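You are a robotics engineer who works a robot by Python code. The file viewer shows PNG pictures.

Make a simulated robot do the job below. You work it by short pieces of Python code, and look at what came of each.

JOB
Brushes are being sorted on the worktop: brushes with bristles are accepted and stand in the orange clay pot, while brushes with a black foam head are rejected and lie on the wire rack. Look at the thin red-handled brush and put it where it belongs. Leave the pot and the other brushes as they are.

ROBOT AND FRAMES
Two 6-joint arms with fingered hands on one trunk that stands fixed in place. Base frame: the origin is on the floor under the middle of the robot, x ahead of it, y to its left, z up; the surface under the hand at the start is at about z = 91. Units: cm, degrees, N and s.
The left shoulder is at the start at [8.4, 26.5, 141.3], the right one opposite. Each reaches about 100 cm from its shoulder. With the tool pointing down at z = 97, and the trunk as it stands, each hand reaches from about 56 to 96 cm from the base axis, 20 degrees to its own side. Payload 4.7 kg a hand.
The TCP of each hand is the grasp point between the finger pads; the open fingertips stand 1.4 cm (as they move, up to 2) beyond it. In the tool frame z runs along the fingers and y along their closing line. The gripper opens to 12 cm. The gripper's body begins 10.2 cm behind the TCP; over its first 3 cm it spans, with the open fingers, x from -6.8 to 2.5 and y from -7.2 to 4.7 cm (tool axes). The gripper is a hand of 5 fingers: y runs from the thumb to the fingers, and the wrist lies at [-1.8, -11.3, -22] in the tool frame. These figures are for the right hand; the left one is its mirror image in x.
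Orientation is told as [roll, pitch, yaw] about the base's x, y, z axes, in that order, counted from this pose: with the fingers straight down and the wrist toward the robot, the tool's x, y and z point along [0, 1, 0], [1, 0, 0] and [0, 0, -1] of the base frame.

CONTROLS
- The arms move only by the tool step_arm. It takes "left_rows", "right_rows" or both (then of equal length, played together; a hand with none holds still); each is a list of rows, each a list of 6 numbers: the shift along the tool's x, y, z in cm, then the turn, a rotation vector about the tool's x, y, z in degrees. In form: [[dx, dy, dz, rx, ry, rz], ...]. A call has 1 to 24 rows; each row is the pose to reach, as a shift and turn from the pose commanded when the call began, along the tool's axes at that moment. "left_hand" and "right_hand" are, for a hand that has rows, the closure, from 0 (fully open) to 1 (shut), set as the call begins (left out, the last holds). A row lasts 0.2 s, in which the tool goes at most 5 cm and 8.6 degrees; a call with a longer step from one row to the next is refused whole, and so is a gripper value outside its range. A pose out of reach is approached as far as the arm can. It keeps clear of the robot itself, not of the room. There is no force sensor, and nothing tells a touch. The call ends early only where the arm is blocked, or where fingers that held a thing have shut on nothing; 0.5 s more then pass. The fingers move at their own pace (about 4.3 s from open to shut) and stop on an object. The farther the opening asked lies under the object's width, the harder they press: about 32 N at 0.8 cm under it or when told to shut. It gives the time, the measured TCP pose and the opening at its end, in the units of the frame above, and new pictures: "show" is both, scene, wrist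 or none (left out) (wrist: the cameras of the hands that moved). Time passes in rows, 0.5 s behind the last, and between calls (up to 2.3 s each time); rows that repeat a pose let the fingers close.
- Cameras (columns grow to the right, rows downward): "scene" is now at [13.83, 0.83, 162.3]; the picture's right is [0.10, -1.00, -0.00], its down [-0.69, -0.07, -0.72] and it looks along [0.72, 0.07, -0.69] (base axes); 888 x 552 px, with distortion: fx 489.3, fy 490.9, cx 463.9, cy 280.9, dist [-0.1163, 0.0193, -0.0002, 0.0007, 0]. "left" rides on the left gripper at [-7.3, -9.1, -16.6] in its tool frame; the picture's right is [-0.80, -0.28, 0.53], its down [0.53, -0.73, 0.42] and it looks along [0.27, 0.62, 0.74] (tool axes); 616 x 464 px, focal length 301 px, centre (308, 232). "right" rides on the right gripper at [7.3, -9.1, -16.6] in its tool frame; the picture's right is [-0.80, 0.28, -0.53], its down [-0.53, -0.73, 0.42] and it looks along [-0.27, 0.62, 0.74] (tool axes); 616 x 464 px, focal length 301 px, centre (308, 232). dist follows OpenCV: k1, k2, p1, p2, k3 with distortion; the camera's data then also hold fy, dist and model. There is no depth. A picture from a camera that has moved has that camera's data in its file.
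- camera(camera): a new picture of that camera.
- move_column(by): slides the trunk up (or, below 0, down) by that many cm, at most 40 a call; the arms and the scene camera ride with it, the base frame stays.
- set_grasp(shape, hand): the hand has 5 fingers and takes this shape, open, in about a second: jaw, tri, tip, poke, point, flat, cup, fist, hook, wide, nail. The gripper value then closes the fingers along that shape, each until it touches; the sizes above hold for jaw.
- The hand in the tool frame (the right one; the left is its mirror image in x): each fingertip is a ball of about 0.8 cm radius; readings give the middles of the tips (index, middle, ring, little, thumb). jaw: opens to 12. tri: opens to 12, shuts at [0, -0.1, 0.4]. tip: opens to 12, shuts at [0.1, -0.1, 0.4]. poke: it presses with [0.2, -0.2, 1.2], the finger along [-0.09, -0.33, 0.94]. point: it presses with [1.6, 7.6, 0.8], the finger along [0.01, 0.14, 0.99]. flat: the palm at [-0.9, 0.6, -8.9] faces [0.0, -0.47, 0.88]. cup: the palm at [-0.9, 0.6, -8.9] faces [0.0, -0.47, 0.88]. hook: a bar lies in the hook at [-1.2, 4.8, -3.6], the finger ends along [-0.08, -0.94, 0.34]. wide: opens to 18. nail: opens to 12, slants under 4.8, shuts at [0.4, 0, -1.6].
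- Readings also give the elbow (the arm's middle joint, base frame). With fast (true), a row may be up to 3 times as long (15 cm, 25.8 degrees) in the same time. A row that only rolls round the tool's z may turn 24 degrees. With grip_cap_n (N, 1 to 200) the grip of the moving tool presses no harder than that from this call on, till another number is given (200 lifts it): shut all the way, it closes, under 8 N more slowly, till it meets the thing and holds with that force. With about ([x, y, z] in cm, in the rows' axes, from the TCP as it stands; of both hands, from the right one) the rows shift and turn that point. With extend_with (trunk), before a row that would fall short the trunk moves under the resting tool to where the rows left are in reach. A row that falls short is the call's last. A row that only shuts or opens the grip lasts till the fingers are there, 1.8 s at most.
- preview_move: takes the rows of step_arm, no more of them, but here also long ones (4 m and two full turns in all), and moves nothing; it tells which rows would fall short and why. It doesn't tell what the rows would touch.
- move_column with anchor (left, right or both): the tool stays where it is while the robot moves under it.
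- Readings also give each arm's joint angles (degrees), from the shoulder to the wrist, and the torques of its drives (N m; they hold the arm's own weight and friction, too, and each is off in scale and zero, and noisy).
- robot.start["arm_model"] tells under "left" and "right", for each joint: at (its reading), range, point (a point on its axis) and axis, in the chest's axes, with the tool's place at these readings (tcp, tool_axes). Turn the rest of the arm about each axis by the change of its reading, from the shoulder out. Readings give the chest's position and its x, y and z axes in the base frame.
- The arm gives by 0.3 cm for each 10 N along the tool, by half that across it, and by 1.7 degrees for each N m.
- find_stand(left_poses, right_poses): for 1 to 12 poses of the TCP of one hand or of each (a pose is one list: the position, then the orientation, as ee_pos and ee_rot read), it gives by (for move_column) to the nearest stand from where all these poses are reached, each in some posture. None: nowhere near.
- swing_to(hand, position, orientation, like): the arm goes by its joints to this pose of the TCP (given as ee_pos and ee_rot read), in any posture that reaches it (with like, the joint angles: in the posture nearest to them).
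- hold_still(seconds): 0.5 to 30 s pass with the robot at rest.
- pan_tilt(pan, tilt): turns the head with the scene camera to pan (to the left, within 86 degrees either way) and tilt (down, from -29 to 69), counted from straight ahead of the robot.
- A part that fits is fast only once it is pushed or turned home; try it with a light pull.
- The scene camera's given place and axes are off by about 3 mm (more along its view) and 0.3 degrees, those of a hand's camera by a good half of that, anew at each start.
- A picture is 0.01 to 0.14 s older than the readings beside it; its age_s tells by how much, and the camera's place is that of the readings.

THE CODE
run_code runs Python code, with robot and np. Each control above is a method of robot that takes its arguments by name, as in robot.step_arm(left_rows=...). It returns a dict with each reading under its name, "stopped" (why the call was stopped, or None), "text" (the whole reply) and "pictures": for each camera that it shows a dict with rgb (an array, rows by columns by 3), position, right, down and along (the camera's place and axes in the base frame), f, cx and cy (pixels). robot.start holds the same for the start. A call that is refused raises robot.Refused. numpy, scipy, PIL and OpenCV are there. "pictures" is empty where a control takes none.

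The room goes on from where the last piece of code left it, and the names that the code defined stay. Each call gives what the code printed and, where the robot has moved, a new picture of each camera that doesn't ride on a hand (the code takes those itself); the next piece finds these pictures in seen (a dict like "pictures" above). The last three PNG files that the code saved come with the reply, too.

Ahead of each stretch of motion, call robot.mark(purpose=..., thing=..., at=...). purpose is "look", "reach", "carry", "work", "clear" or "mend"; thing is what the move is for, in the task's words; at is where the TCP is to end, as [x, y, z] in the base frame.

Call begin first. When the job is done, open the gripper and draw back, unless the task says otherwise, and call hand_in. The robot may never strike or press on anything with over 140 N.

Request:
begin()

```text
The code runs in /workdir/runs/start0.
clock: 0.0
left_ee_pos: [68.78, 49.47, 123.02]
left_ee_rot: [-0.2, 0.1, 0.0]
left_gripper_width: 11.99
left_shape: jaw
left_fingertips: [[-0.66, 6.84, 0.36], [1.26, 6.81, 0.44], [3.38, 6.91, -0.01], [5.17, 6.76, -2.19], [-0.02, -6.91, 0.32]]
left_joint angles: [38.4, 54.3, 0.0, 98.3, 51.0, -95.2, 17.0]
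left_joint torques: [20.93, 18.8, 0.1, 4.05, -0.21, 1.26, 0.0]
left_elbow: [31.89, 58.51, 125.23]
right_ee_pos: [53.03, -40.38, 125.58]
right_ee_rot: [0.0, 0.1, 0.0]
right_gripper_width: 11.99
right_shape: jaw
right_fingertips: [[0.7, 6.83, 0.35], [-1.36, 6.81, 0.5], [-3.29, 6.9, 0.01], [-5.11, 6.66, -2.13], [0.05, -6.9, 0.28]]
right_joint angles: [30.9, 64.7, 0.0, 133.0, 63.4, -103.4, 46.7]
right_joint torques: [18.59, 14.73, -4.22, 2.32, -1.1, 1.13, -0.04]
right_elbow: [25.69, -63.6, 128.41]
trunk travel left (down, up): [-88.5, 5.5]
chest position: [0.45, 0.06, 140.83]
chest axes: [[1.0, 0.0, -0.0039], [0.0, 1.0, -0.0001], [0.0039, 0.0001, 1.0]]
head pan, tilt: [5.7, 43.6]
at 0 s; pictures: scene
```

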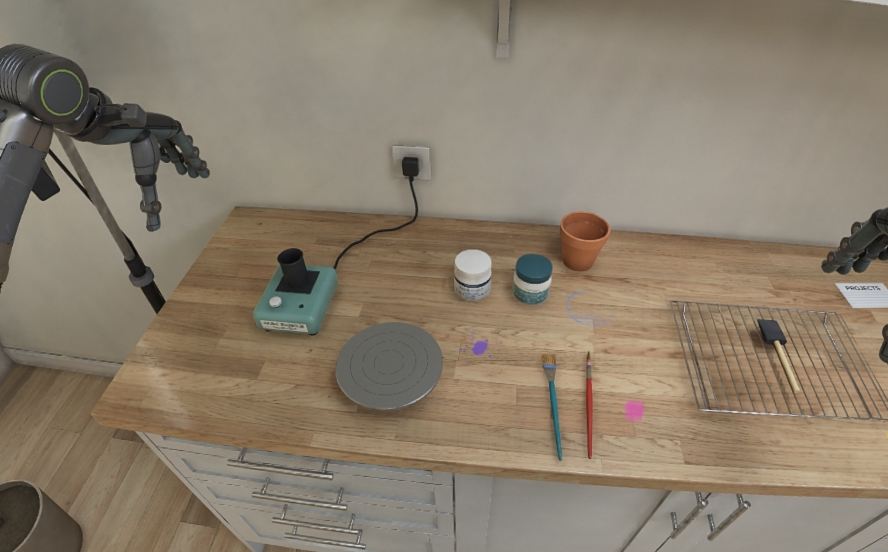

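```python
from PIL import Image
import cv2
s=robot.start
print(s.keys())
p=s['pictures']['scene']
print({k:v for k,v in p.items() if k!='rgb'})
print(s['arm_model'])
im=Image.fromarray(p['rgb'])
im.crop((520,335,640,475)).resize((960,1120),Image.BICUBIC).save('a.png')
im.crop((530,190,650,300)).resize((960,880),Image.BICUBIC).save('b.png')
r=robot.camera(camera='right')
print(r.keys())
Image.fromarray(r['pictures']['right']['rgb']).save('c.png')
print({k:v for k,v in r['pictures']['right'].items() if k!='rgb'})
```

```text
dict_keys(['stopped', 'text', 'clock', 'left_ee_pos', 'left_ee_rot', 'left_gripper_width', 'left_shape', 'left_fingertips', 'left_joint angles', 'left_joint torques', 'left_elbow', 'right_ee_pos', 'right_ee_rot', 'right_gripper_width', 'right_shape', 'right_fingertips', 'right_joint angles', 'right_joint torques', 'right_elbow', 'trunk travel left (down, up)', 'chest position', 'chest axes', 'head pan, tilt', 'pictures', 'arm_model'])
{'position': array([ 13.83,   0.83, 162.3 ]), 'right': array([ 9.890e-02, -9.951e-01, -3.000e-04]), 'down': array([-0.6892, -0.0683, -0.7213]), 'along': array([ 0.7178,  0.0716, -0.6926]), 'f': 489.3, 'cx': 463.9, 'cy': 280.9, 'fy': 490.9, 'dist': array([-0.1163,  0.0193, -0.0002,  0.0007,  0.    ]), 'model': 'radial', 'age_s': 0.12}
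{'left': {'at': [38.38, 54.29, 0.0, 98.28, 51.02, -95.2, 16.99], 'range': [[-66.0, 170.0], [-23.0, 147.0], [0.0, 0.0], [2.0, 144.0], [-164.0, 164.0], [-115.0, 115.0], [-172.0, 172.0]], 'point': [[6.45, 19.12, 0.06], [7.83, 26.53, 0.53], [14.2, 36.28, -4.82], [31.58, 58.43, -15.35], [40.86, 57.74, -9.63], [56.42, 51.29, 4.79], [59.76, 51.29, 0.42]], 'axis': [[0.0012, -0.9553, -0.2956], [0.7816, -0.1835, 0.5962], [0.0, 0.0, 0.0], [0.3772, -0.6222, -0.686], [-0.7018, 0.2913, -0.6501], [-0.2325, -0.9563, -0.1775], [-0.6069, 0.0, 0.7947]], 'slides': [False, False, False, False, False, False, False], 'tcp': [67.9, 49.5, -17.17], 'tool_axes': [[0.0002, 1.0, 0.0001], [1.0, -0.0002, 0.0064], [0.0064, 0.0001, -1.0]]}, 'right': {'at': [30.93, 64.73, 0.0, 132.99, 63.44, -103.44, 46.74], 'range': [[-66.0, 170.0], [-23.0, 147.0], [0.0, 0.0], [2.0, 144.0], [-164.0, 164.0], [-115.0, 115.0], [-172.0, 172.0]], 'point': [[6.45, -19.14, 0.06], [7.6, -26.6, 0.37], [12.06, -37.82, -3.91], [25.24, -63.51, -12.29], [32.01, -57.85, -5.84], [40.62, -42.15, 7.23], [43.96, -42.15, 2.86]], 'axis': [[-0.0012, -0.9554, 0.2955], [-0.8559, -0.1519, -0.4944], [0.0, 0.0, 0.0], [-0.3824, -0.4579, 0.8026], [0.3885, 0.7084, 0.5893], [0.579, -0.6852, 0.442], [0.607, 0.0002, -0.7947]], 'slides': [False, False, False, False, False, False, False], 'tcp': [52.1, -40.36, -14.73], 'tool_axes': [[-0.0003, 1.0, 0.0001], [1.0, 0.0003, 0.0065], [0.0065, 0.0001, -1.0]]}}
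dict_keys(['stopped', 'text', 'taken', 'pictures'])
{'position': array([ 43.89, -33.16, 142.21]), 'right': array([ 0.2802, -0.8033,  0.5256]), 'down': array([-0.7316, -0.5332, -0.4249]), 'along': array([ 0.6216, -0.2654, -0.737 ]), 'f': 301.1, 'cx': 308.0, 'cy': 232.0, 'age_s': 0.132}
at 0 s; pictures: a.png, b.png, c.png
```

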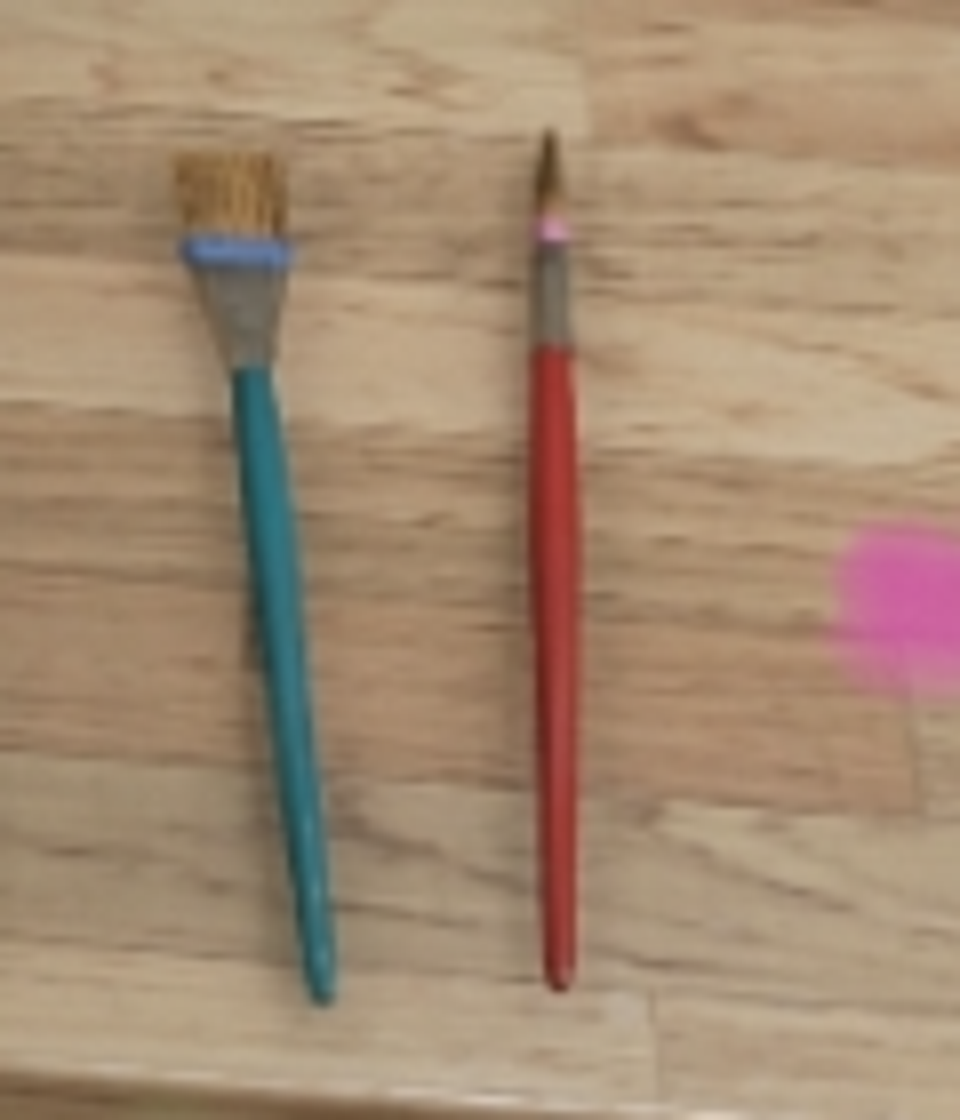

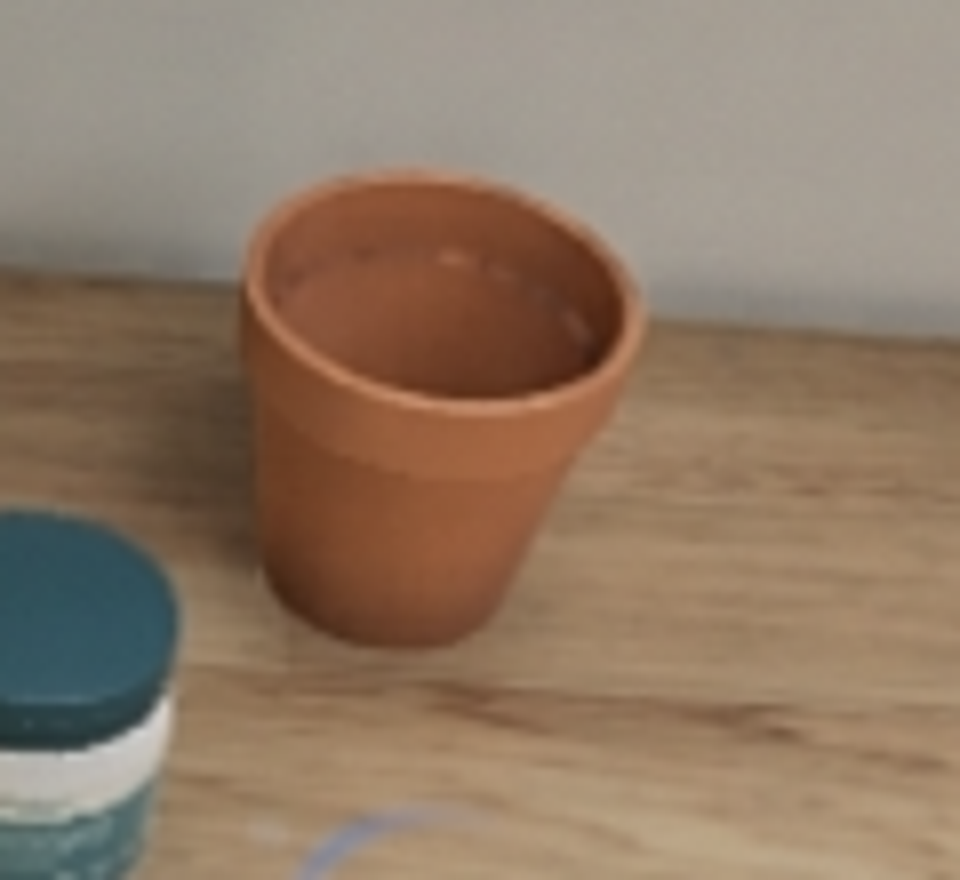

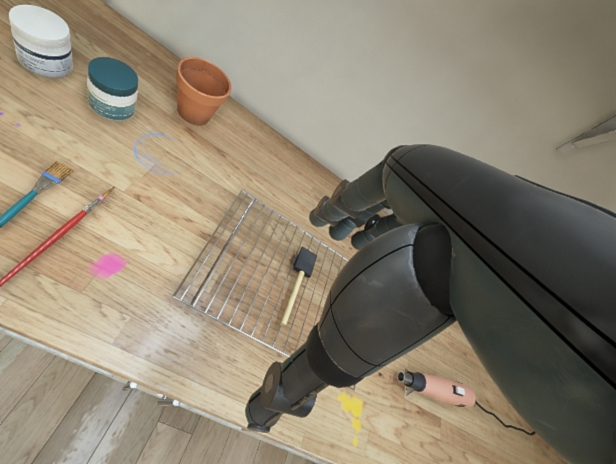

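```python
S0=s['pictures']['scene']; R0=r['pictures']['right']
def ray(c,u,v):
    if 'dist' in c:
        K=np.array([[c['f'],0,c['cx']],[0,c.get('fy',c['f']),c['cy']],[0,0,1]])
        x,y=cv2.undistortPointsIter(np.array([[[u,v]]],float),K,np.array(c['dist']),None,None,(3,100,1e-9))[0,0]
    else:
        x=(u-c['cx'])/c['f'];y=(v-c['cy'])/c['f']
    d=np.array(c['along'])+x*np.array(c['right'])+y*np.array(c['down'])
    return np.array(c['position']),d/np.linalg.norm(d)
def onz(c,u,v,z):
    o,d=ray(c,u,v);return o+d*(z-o[2])/d[2]
def proj(c,P):
    P=np.atleast_2d(P)-np.array(c['position'])
    Q=np.stack([P@c['right'],P@c['down'],P@c['along']],1)
    K=np.array([[c['f'],0,c['cx']],[0,c.get('fy',c['f']),c['cy']],[0,0,1]])
    return cv2.projectPoints(Q,np.zeros(3),np.zeros(3),K,np.array(c.get('dist',np.zeros(5))))[0][:,0]
def tri(*rs):
    A=np.zeros((3,3));b=np.zeros(3)
    for o,d in rs:
        M=np.eye(3)-np.outer(d,d);A+=M;b+=M@o
    P=np.linalg.solve(A,b)
    return P,[round(float(np.linalg.norm(np.cross(P-o,d))),2) for o,d in rs]
def crop(c,box,k,name):
    Image.fromarray(c['rgb']).crop(box).resize(((box[2]-box[0])*k,(box[3]-box[1])*k),Image.BICUBIC).save(name)
np.set_printoptions(precision=2,suppress=True)
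crop(R0,(0,150,140,300),7,'a.png')
crop(R0,(155,40,255,140),9,'b.png')
L0=robot.camera(camera='left')['pictures']['left']
Image.fromarray(L0['rgb']).save('c.png')
for n,(u,v) in dict(tip=(549,128),pink=(552,230),red0=(553,347),end=(560,990),tealend=(322,1003),teal0=(252,368)).items():
    print(n,onz(S0,520+u/8-.5,335+v/8-.5,91.5))
```

```text
tip [ 71.16 -16.36  91.5 ]
pink [ 68.25 -16.2   91.5 ]
red0 [ 65.05 -15.98  91.5 ]
end [ 49.91 -15.03  91.5 ]
tealend [ 49.28 -10.41  91.5 ]
teal0 [63.93 -9.36 91.5 ]
at 0 s; pictures: a.png, b.png, c.png
```

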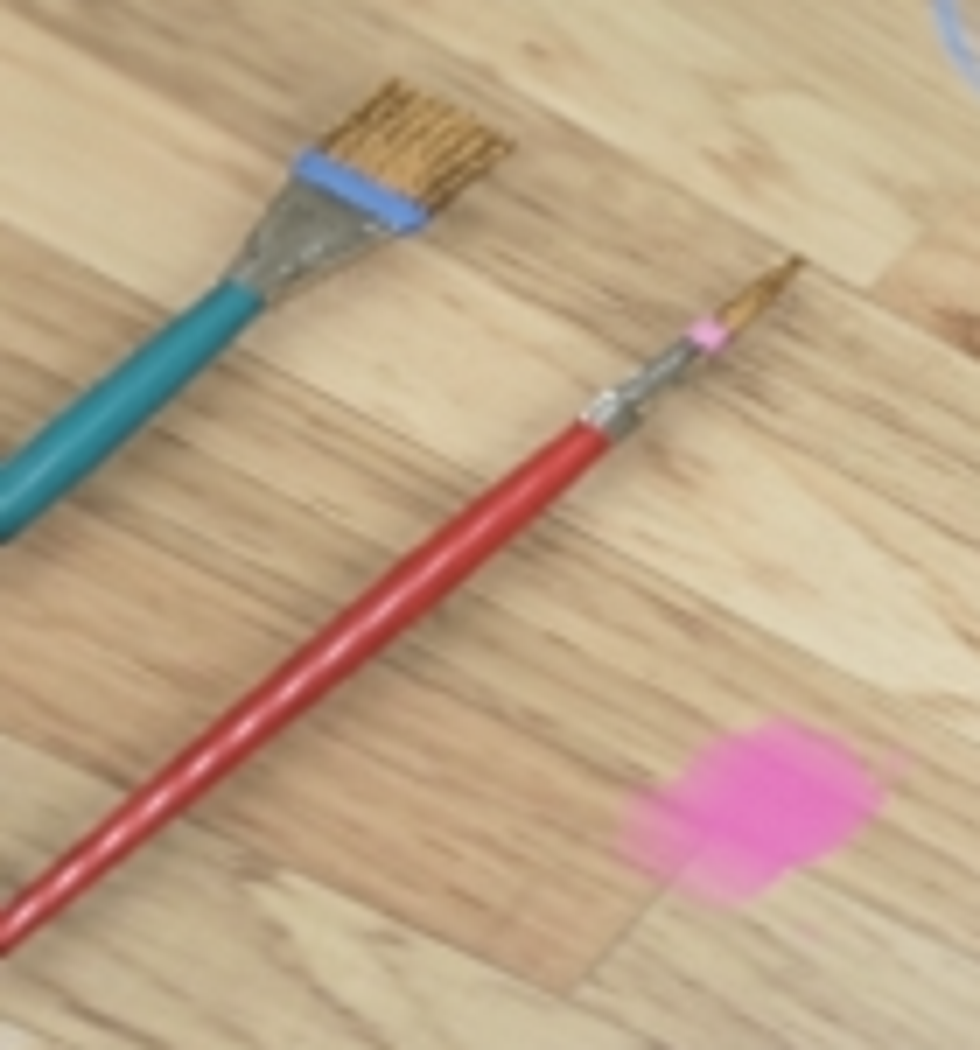

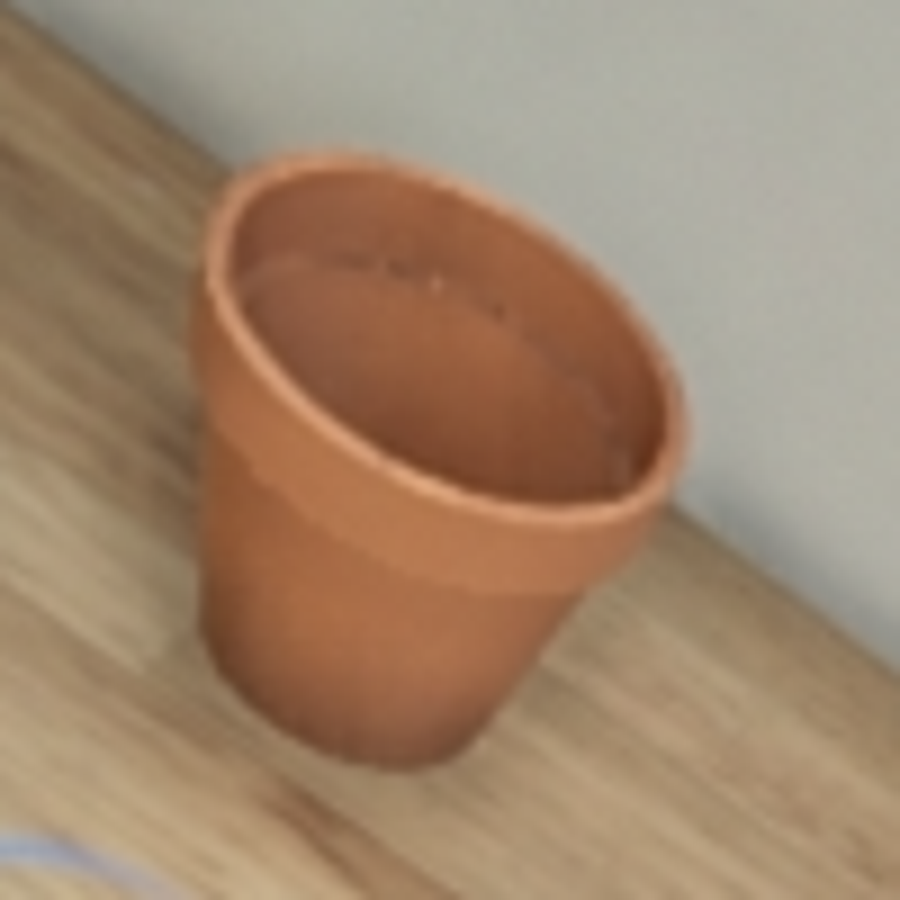

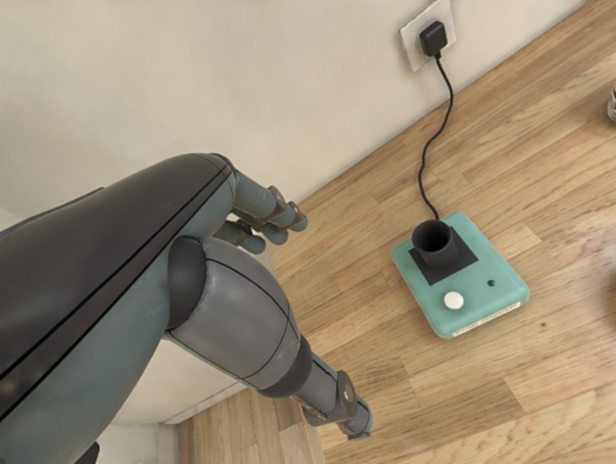

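```python
def cp(box0,k,u,v): return (box0[0]+u/k-.5,box0[1]+v/k-.5)
for off in (0,.5):
  print('off',off)
  for n,a,b in [('tip',(549,128),(803,258)),('pink',(552,230),(708,335)),('red0',(553,347),(594,428)),('teal0',(252,368),(244,291)),('blue',(238,252),(362,192)),('spot',(915,607),(757,810))]:
    print(n,*tri(ray(S0,*(np.array(cp((520,335),8,*a))+off)),ray(R0,*(np.array(cp((0,150),7,*b))+off))))
from scipy.optimize import least_squares
rimS=[(245,280),(270,218),(330,180),(410,168),(500,185),(580,230),(630,280),(645,320),(620,372),(560,405),(480,416),(400,405),(320,372),(265,325)]
rimR=[(207,250),(230,185),(280,155),(340,149),(430,170),(520,210),(600,275),(665,355),(688,430),(665,490),(610,520),(550,524),(470,508),(380,468),(290,405),(230,325)]
def res(x):
    o=[]
    for c,b,k,pts in ((S0,(530,190),8,rimS),(R0,(155,40),9,rimR)):
        for q in pts:
            P=onz(c,*cp(b,k,*q),x[2]);o.append(np.hypot(*(P[:2]-x[:2]))-x[3])
    return o
f=least_squares(res,[92,-18,102,5]);print(f.x,np.std(f.fun))
botS=[(265,585),(300,620),(350,642),(410,648),(460,638),(490,610)]
botR=[(205,640),(240,700),(310,750),(390,772),(450,760)]
for c,b,k,pts in ((S0,(530,190),8,botS),(R0,(155,40),9,botR)):
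    for q in pts:
        P=onz(c,*cp(b,k,*q),91);print(P,np.hypot(*(P[:2]-f.x[:2])))
print('wall',onz(S0,236,207,91),onz(S0,620,230,91),onz(S0,820,246,91))
print('front',onz(S0,100,420,91),onz(S0,560,470,91),onz(S0,880,490,91))
print('jar top',tri(ray(S0,533.5,266),ray(R0,113,74)), tri(ray(S0,473,261),ray(R0,39,23)))
```

```text
off 0
tip [ 71.66 -16.42  91.09] [0.14, 0.14]
pink [ 68.69 -16.25  91.13] [0.14, 0.14]
red0 [ 65.45 -16.04  91.12] [0.11, 0.11]
teal0 [64.46 -9.41 90.91] [0.11, 0.11]
blue [67.77 -9.19 90.71] [0.14, 0.14]
spot [ 60.09 -23.55  90.1 ] [0.11, 0.11]
off 0.5
tip [ 71.65 -16.52  91.01] [0.17, 0.17]
pink [ 68.67 -16.35  91.06] [0.16, 0.16]
red0 [ 65.43 -16.13  91.05] [0.13, 0.13]
teal0 [64.43 -9.5  90.86] [0.13, 0.13]
blue [67.73 -9.28 90.65] [0.16, 0.16]
spot [ 60.06 -23.65  90.01] [0.13, 0.13]
[ 97.49 -16.18 100.45   5.22] 0.3686170127947295
[ 95.62 -12.83  91.  ] 3.843270861163301
[ 94.27 -13.72  91.  ] 4.053880794705531
[ 93.52 -15.03  91.  ] 4.13650019965743
[ 93.44 -16.65  91.  ] 4.07704013890538
[ 93.98 -18.05  91.  ] 3.9730689341082024
[ 95.21 -18.97  91.  ] 3.601455470741129
[ 95.16 -13.92  91.  ] 3.248556158509167
[ 94.19 -15.41  91.  ] 3.3941374221821827
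[ 94.15 -17.26  91.  ] 3.5125122004640126
[ 95.08 -18.86  91.  ] 3.599559474334291
[ 96.62 -19.64  91.  ] 3.5607731335920145
wall [109.26  69.55  91.  ] [108.84 -27.22  91.  ] [108.42 -76.83  91.  ]
front [47.09 67.39 91.  ] [ 47.86 -10.48  91.  ] [ 47.08 -61.5   91.  ]
jar top (array([86.16, -5.68, 98.11]), [0.19, 0.19]) (array([85.94,  6.23, 98.45]), [0.11, 0.11])
at 0 s; pictures: none, as the robot has not moved
```

```python
from scipy.spatial.transform import Rotation as Rot, Slerp
B0=np.array([[0,1,0],[1,0,0],[0,0,-1.]]).T
def R_of(rpy): return Rot.from_euler('xyz',rpy,degrees=True).as_matrix()@B0
def rpy_of(R): return Rot.from_matrix(R@B0.T).as_euler('xyz',degrees=True)
AM=s['arm_model']['right']
CH=np.array(s['chest position']);CA=np.array(s['chest axes']).T
def fk(q,dz=0,AM=AM):
    R=np.eye(3);t=np.zeros(3);pts=[]
    for i in range(7):
        a=np.array(AM['axis'][i]);p=np.array(AM['point'][i]);pts.append(R@p+t)
        if np.linalg.norm(a)<.5: continue
        Ri=Rot.from_rotvec(a/np.linalg.norm(a)*np.radians(q[i]-AM['at'][i])).as_matrix()
        t=R@(p-Ri@p)+t;R=R@Ri
    c=CH+[0,0,dz]
    return c+CA@(R@np.array(AM['tcp'])+t),CA@R@np.array(AM['tool_axes']).T,[c+CA@p for p in pts]
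idx=[0,1,3,4,5,6]
lo=np.array(AM['range'])[idx,0];hi=np.array(AM['range'])[idx,1]
def ik(P,R,q0,dz=0):
    def e(x):
        q=np.zeros(7);q[idx]=x
        p,r_,_=fk(q,dz)
        return np.r_[p-P,20*Rot.from_matrix(r_@R.T).as_rotvec()]
    f=least_squares(e,np.clip(np.array(q0)[idx],lo+.01,hi-.01),bounds=(lo,hi))
    q=np.zeros(7);q[idx]=f.x
    return q,np.linalg.norm(f.fun)
q0=np.array(s['right_joint angles'])
print(fk(q0)[:2])
rng=np.random.default_rng(0)
def allik(P,R,dz=0,n=14):
    out=[]
    for k in range(n):
        q=q0.copy()
        if k: q[idx]=rng.uniform(lo,hi)
        q,e=ik(np.array(P,float),R,q,dz)
        if e<.1 and not any(np.abs(q-o).max()<2 for o in out): out.append(q)
    return out
for yaw in (-93,87):
    for dz in (0,5,-15):
        print(yaw,dz,allik([62,-16,91],R_of([0,0,yaw]),dz))
def Rplace(sign,psi,tilt):
    R=R_of([0,0,-90*sign])
    return Rot.from_euler('z',psi,degrees=True).as_matrix()@Rot.from_euler('y',-(90-tilt),degrees=True).as_matrix()@R
for sign in (1,-1):
    for psi in (-30,0,30,60,90):
        print(sign,psi,allik([98,-16,104],Rplace(sign,psi,15),0,8))
```

```text
(array([ 52.5 , -40.29, 125.88]), array([[-0.,  1.,  0.],
       [ 1.,  0.,  0.],
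       [ 0.,  0., -1.]]))
-93 0 [array([  31.8 ,  -15.79,    0.  ,   75.85,  -50.45, -113.02,   93.1 ]), array([ 31.79, -15.79,   0.  ,  75.88, 129.53, 113.03, -86.93])]
-93 5 [array([  30.79,  -15.13,    0.  ,   68.72,  -47.94, -107.25,   99.03]), array([ 30.78, -15.13,   0.  ,  68.75, 132.04, 107.27, -81.  ])]
-93 -15 []
87 0 [array([ 29.28,   8.78,   0.  ,  80.65,  47.14, -98.73, -70.45])]
87 5 [array([ 28.17,   7.79,   0.  ,  73.81,  45.54, -93.2 , -76.19]), array([  28.17,    7.81,    0.  ,   73.81, -134.45,   93.2 ,  103.8 ])]
87 -15 [array([  37.13,   13.17,    0.  ,   94.12,   56.3 , -111.49,  -52.78]), array([  37.13,   13.2 ,    0.  ,   94.11, -123.68,  111.47,  127.21])]
1 -30 []
1 0 []
1 30 [array([ 49.54,   1.78,   0.  ,  35.95, -66.57, -19.26, 157.48]), array([ 49.53,   1.77,   0.  ,  35.99, 113.5 ,  19.27, -22.6 ])]
1 60 []
1 90 []
-1 -30 [array([ 50.87,   1.04,   0.  ,  39.64, -16.69, -10.74, -56.94]), array([ 50.87,   1.05,   0.  ,  39.68, 163.36,  10.77, 123.01])]
-1 0 [array([  55.52,   10.91,    0.  ,   25.94,   96.75,  -34.44, -170.58]), array([ 55.53,  10.92,   0.  ,  25.9 , -83.21,  34.44,   9.36])]
-1 30 []
-1 60 []
-1 90 []
at 0 s; pictures: none, as the robot has not moved
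```

```python
cmdP=np.array(s['right_ee_pos']);cmdR=R_of(s['right_ee_rot'])
def rows_of(poses,P0=None,R0_=None):
    P0=cmdP if P0 is None else P0;R0_=cmdR if R0_ is None else R0_
    return [[float(v) for v in np.r_[R0_.T@(P-P0),Rot.from_matrix(R0_.T@R).as_rotvec(degrees=True)]] for P,R in poses]
def ease(n,a=.25):
    t=np.arange(1,n+1)/n;v=1/(1-a)
    return np.where(t<a,v*t*t/(2*a),np.where(t>1-a,1-v*(1-t)**2/(2*a),v*(t-a/2)))
def line(P1,R1,n,P0=None,R0_=None,e=True):
    P0=cmdP if P0 is None else P0;R0_=cmdR if R0_ is None else R0_
    sl=Slerp([0,1],Rot.from_matrix([R0_,R1]))
    return [(P0+(np.array(P1)-P0)*t,sl(min(t,1)).as_matrix()) for t in (ease(n) if e else np.arange(1,n+1)/n)]
def brief(o):
    for k in ('stopped','clock','right_ee_pos','right_ee_rot','right_gripper_width','right_fingertips','right_joint angles','right_joint torques','chest position'): print(k,o.get(k))
def go(poses,**kw):
    global cmdP,cmdR
    o=robot.step_arm(right_rows=rows_of(poses),**kw)
    if o['stopped']: cmdP=np.array(o['right_ee_pos']);cmdR=R_of(o['right_ee_rot']);print(o['text'])
    else: cmdP,cmdR=np.array(poses[-1][0]),poses[-1][1]
    brief(o);return o
Rg=R_of([0,0,86.5])
path=line([63.6,-15.95,97],Rg,18)
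pv=robot.preview_move(right_rows=rows_of(path));print(pv['text'])
q=q0
ok=True
for P,R in path:
    q,e=ik(P,R,q);ok&=e<.1
print(q,ok)
if ok:
    robot.mark(purpose='reach',thing='thin red-handled brush',at=[63.6,-15.95,97])
    o=robot.set_grasp(shape='nail',hand='right');brief(o)
    o=go(path,right_hand=0.81,show='wrist')
    W1=o['pictures']['right'];crop(W1,(0,0,616,464),2,'a.png')
```

```text
every row is in reach
right fingertips at the last pose, as now bent (base frame): [[63.2, -9.1, 96.8], [65.2, -9.2, 96.7], [67.2, -9.2, 97.2], [69.0, -9.6, 99.4], [63.1, -22.8, 96.9]]
[  33.52   10.51    0.     83.78   49.92 -103.07  -64.27] True
stopped None
clock 0.9
right_ee_pos [52.99, -40.32, 125.68]
right_ee_rot [0.0, 0.1, 0.0]
right_gripper_width 11.6
right_fingertips [[0.03, 6.39, 0.44], [-1.13, -0.48, -4.93], [-2.98, -0.86, -6.38], [-4.3, -1.13, -6.64], [0.05, -6.94, 0.19]]
right_joint angles [31.0, 64.8, 0.0, 133.1, 63.5, -103.6, 46.8]
right_joint torques [18.51, 13.69, -4.43, 1.75, -1.15, 1.02, -0.03]
chest position [0.44, 0.06, 140.83]
stopped None
clock 5.7
right_ee_pos [63.58, -15.87, 96.88]
right_ee_rot [-0.2, 0.1, 86.4]
right_gripper_width 2.3
right_fingertips [[0.23, 1.99, -1.36], [-1.07, -0.52, -5.57], [-3.04, -0.82, -6.6], [-4.24, -1.03, -7.35], [0.27, -2.11, -1.58]]
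right_joint angles [32.8, 10.5, 0.0, 85.8, 49.9, -103.6, -63.5]
right_joint torques [25.62, 2.81, -4.25, 10.05, 1.21, 0.55, 0.02]
chest position [0.66, 0.23, 140.83]
at 6 s; pictures: scene, a.png
```

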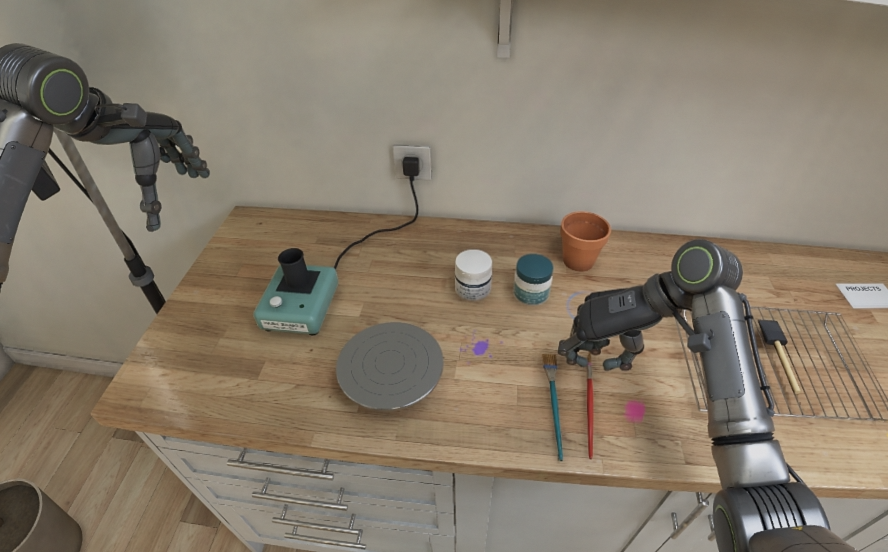

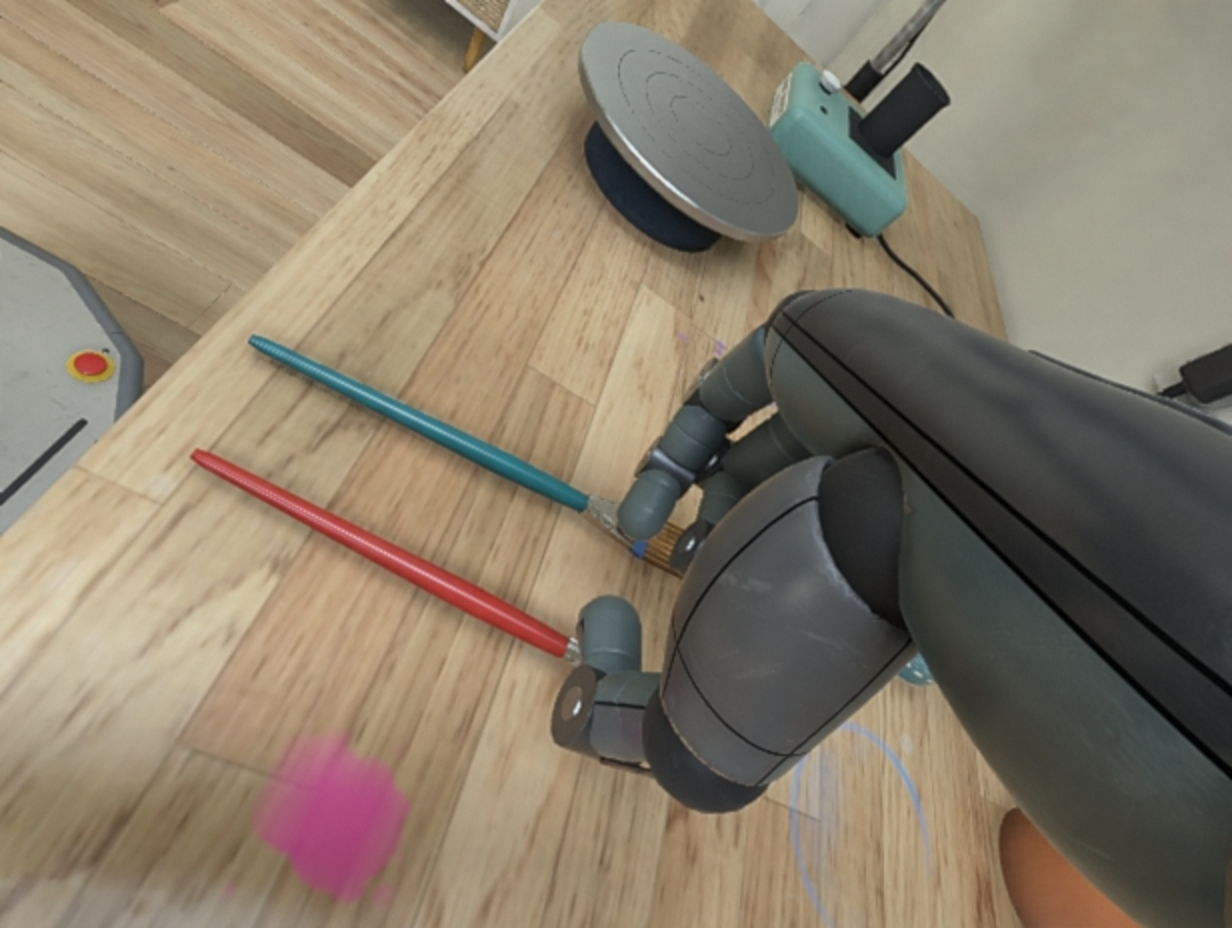

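```python
S1=seen['scene']
def ortho(c,z,x0,x1,y0,y1,res=.1):
    xs=np.arange(x1,x0,-res);ys=np.arange(y1,y0,-res)
    X,Y=np.meshgrid(xs,ys,indexing='ij')
    uv=proj(c,np.stack([X.ravel(),Y.ravel(),np.full(X.size,z)],1)).reshape(*X.shape,2).astype(np.float32)
    return cv2.remap(c['rgb'],uv[...,0],uv[...,1],cv2.INTER_CUBIC)
for n,a,b,w in [('red0',(553,347),(594,428),(567,648)),('teal0',(252,368),(244,291),(586,503)),('end',(560,990),None,(194,455)),('tealend',(322,1003),None,(251,340)),('spot',(915,607),(757,810),(333,815)),('corner',(652,990),(570,995),(182,748))]:
    rs=[ray(S0,*cp((520,335),8,*a)),ray(W1,*cp((0,0),2,*w))]
    print(n,'S+W',*tri(*rs))
    if b: print('    R+W',*tri(rs[1],ray(R0,*cp((0,150),7,*b))))
def hp(im):
    g=cv2.cvtColor(im,cv2.COLOR_RGB2GRAY).astype(np.float32)
    return cv2.GaussianBlur(g,(0,0),2)-cv2.GaussianBlur(g,(0,0),12)
for z in (90,90.5,91,91.5):
    out=[]
    for c in (R0,S0):
        A=hp(ortho(W1,z,52,66,-27,-18));B=hp(ortho(c,z,50,68,-29,-16))
        m=cv2.matchTemplate(B,A,cv2.TM_CCOEFF_NORMED);_,mx,_,l=cv2.minMaxLoc(m)
        out.append((round(mx,2),-(l[1]-20)*.1,-(l[0]-20)*.1))
    print(z,np.array(out).ravel())
Image.fromarray(np.hstack([ortho(c,90.7,45,78,-30,-4,.05) for c in (S0,R0,W1)])).save('a.png')
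print({k:v for k,v in W1.items() if k!='rgb'})
P=np.array(o['right_ee_pos']);R=R_of(o['right_ee_rot'])
print(proj(W1,[P+R@np.array(t) for t in o['right_fingertips']])*2)
crop(W1,(250,200,390,400),6,'b.png')
crop(S1,(535,280,675,400),8,'c.png')
```

```text
red0 S+W [ 65.16 -16.04  91.3 ] [0.04, 0.04]
    R+W [ 65.2  -16.13  91.54] [0.17, 0.17]
teal0 S+W [63.98 -9.39 91.36] [0.04, 0.04]
    R+W [ 63.68 -10.19  92.61] [0.2, 0.2]
end S+W [ 50.05 -15.24  91.03] [0.14, 0.14]
tealend S+W [ 49.11 -10.47  91.63] [0.13, 0.13]
spot S+W [ 59.57 -23.59  90.52] [0.19, 0.19]
    R+W [ 59.14 -23.94  93.09] [0.15, 0.15]
corner S+W [ 55.06 -21.19  80.01] [1.73, 1.73]
    R+W [ 54.75 -23.46  92.23] [0.07, 0.07]
90 [ 0.24  0.6  -0.1   0.24  0.3   1.3 ]
90.5 [0.24 0.5  1.4  0.23 0.1  1.4 ]
91 [ 0.22  0.4   1.3   0.22 -0.2   1.5 ]
91.5 [ 0.2   0.3   1.2   0.21 -0.4   1.6 ]
{'position': array([ 55.61, -24.62, 113.63]), 'right': array([0.82, 0.23, 0.53]), 'down': array([ 0.49, -0.77, -0.42]), 'along': array([ 0.31,  0.6 , -0.74]), 'f': 301.1, 'cx': 308.0, 'cy': 232.0, 'age_s': 0.121}
[[639.02 525.4 ]
 [741.89 570.35]
 [824.57 605.56]
 [881.28 627.86]
 [606.04 634.26]]
at 6 s; pictures: a.png, b.png, c.png
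```

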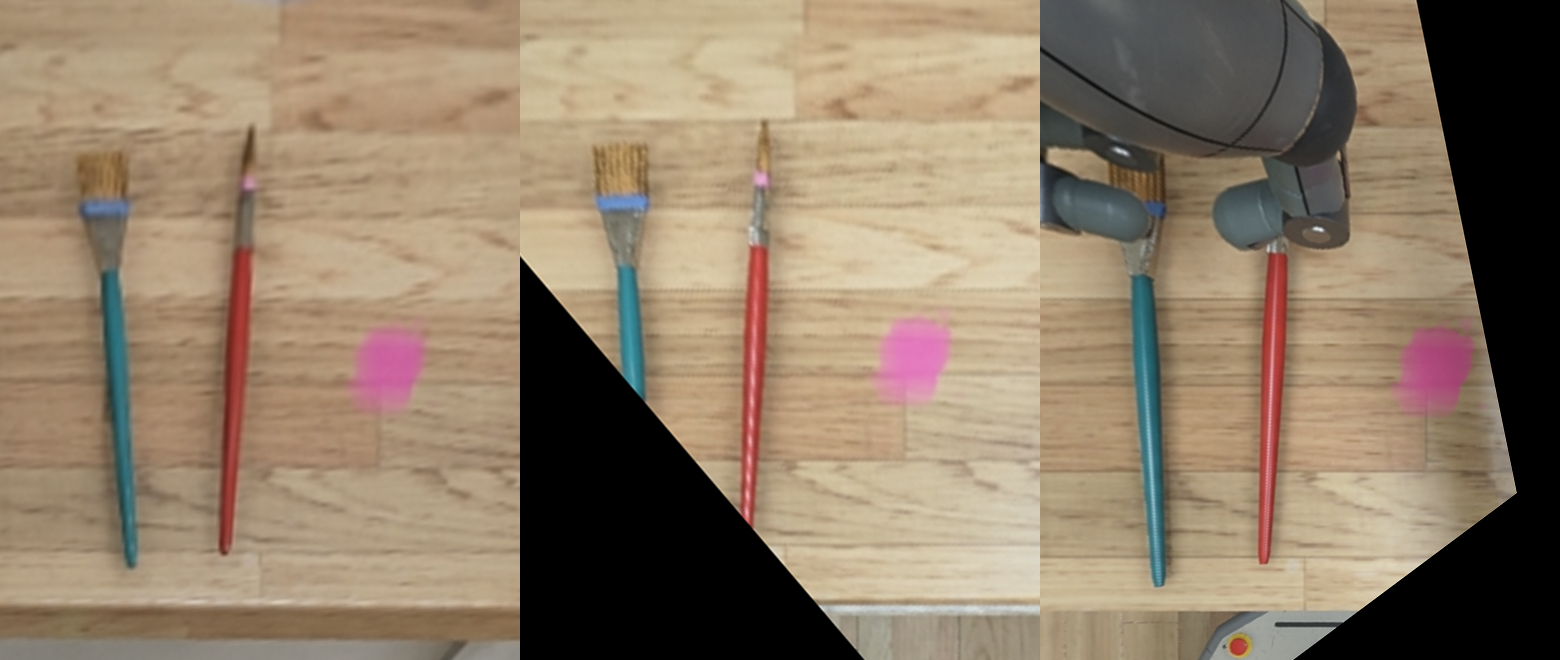

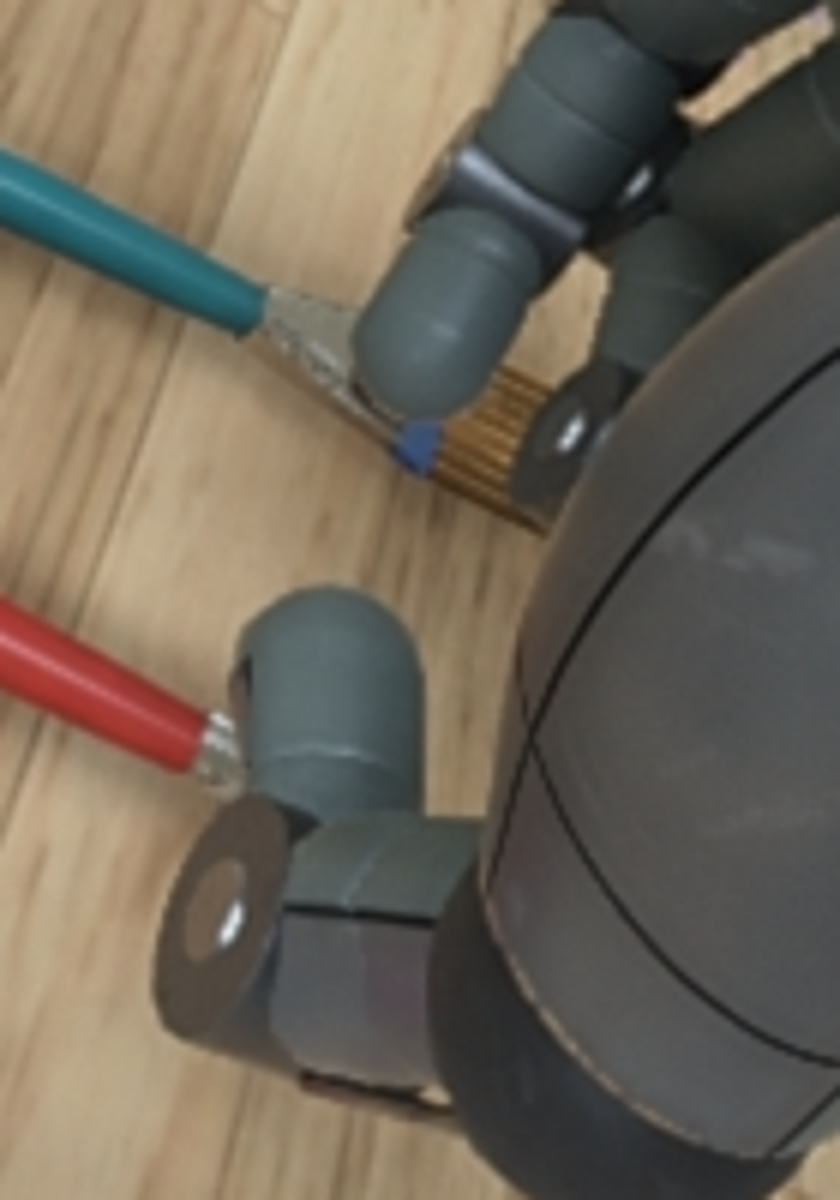

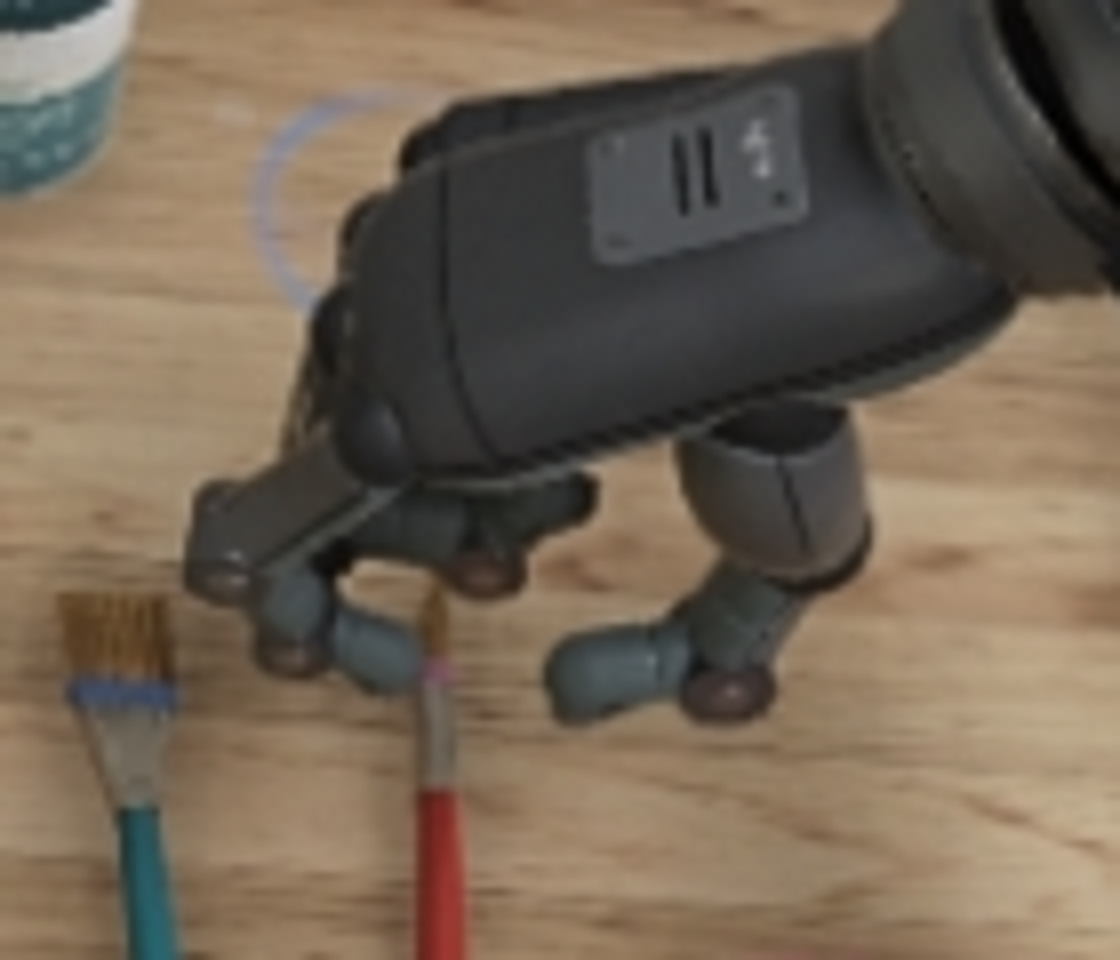

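```python
def res2(x,sets):
    o=[]
    for c,b,k,pts,bot in sets:
        for q in pts:
            P=onz(c,*cp(b,k,*q),x[2]);o.append(np.hypot(*(P[:2]-x[:2]))-x[3])
        for q in bot:
            P=onz(c,*cp(b,k,*q),90.8);o.append(np.hypot(*(P[:2]-x[:2]))-x[4])
    return o
sS=(S0,(530,190),8,rimS,botS);sR=(R0,(155,40),9,rimR,botR)
for sets in ([sS],[sR],[sS,sR]):
    f=least_squares(res2,[97,-16,101,5,3.5],args=(sets,));print(f.x,np.std(f.fun))
im=W1['rgb'].astype(int)
m=(im[...,0]>1.6*im[...,1])&(im[...,0]>1.6*im[...,2])&(im[...,0]>90)
m[:, 290:]=0;m[340:]=0;m[:200]=0;m[:,:85]=0
pts=np.array([onz(W1,u,v,91.3) for v,u in zip(*np.nonzero(m))])
for x in range(51,66,2):
    k=np.abs(pts[:,0]-x)<.5
    print(x,round((pts[k,1].max()+pts[k,1].min())/2,2),round(np.ptp(pts[k,1]),2))
print(pts[:,0].min(),pts[:,0].max())
```

```text
[ 96.83 -16.16 100.54   5.17   3.29] 0.09503106291539473
[ 97.52 -16.33 100.79   5.18   3.31] 0.04187805455866092
[ 97.42 -16.18 100.5    5.22   3.51] 0.34251127751910493
51 -15.47 0.65
53 -15.57 0.76
55 -15.66 0.89
57 -15.76 1.01
59 -15.84 1.1
61 -15.91 1.16
63 -16.01 1.07
65 -16.1 0.94
49.98113356023623 65.08349430300747
at 6 s; pictures: none, as the robot has not moved
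```

```python
Rg=R_of([0,0,87.3])
robot.mark(purpose='reach',thing='thin red-handled brush',at=[63.0,-16.0,90.25])
o=go(line([63.0,-16.0,90.25],Rg,7),show='wrist')
W2=o['pictures']['right'];crop(W2,(0,0,616,464),2,'a.png');crop(W2,(250,200,390,400),6,'b.png')
```

```text
stopped None
clock 7.5
right_ee_pos [62.97, -16.06, 90.41]
right_ee_rot [0.1, 0.2, 87.4]
right_gripper_width 2.3
right_fingertips [[0.23, 1.99, -1.36], [-1.07, -0.52, -5.57], [-3.04, -0.82, -6.6], [-4.24, -1.03, -7.35], [0.27, -2.11, -1.58]]
right_joint angles [29.8, 8.9, 0.0, 79.3, 47.1, -98.3, -71.5]
right_joint torques [24.46, 1.43, -4.54, 10.38, 1.07, 0.47, -0.06]
chest position [0.67, 0.24, 140.84]
at 7 s; pictures: scene, a.png, b.png
```

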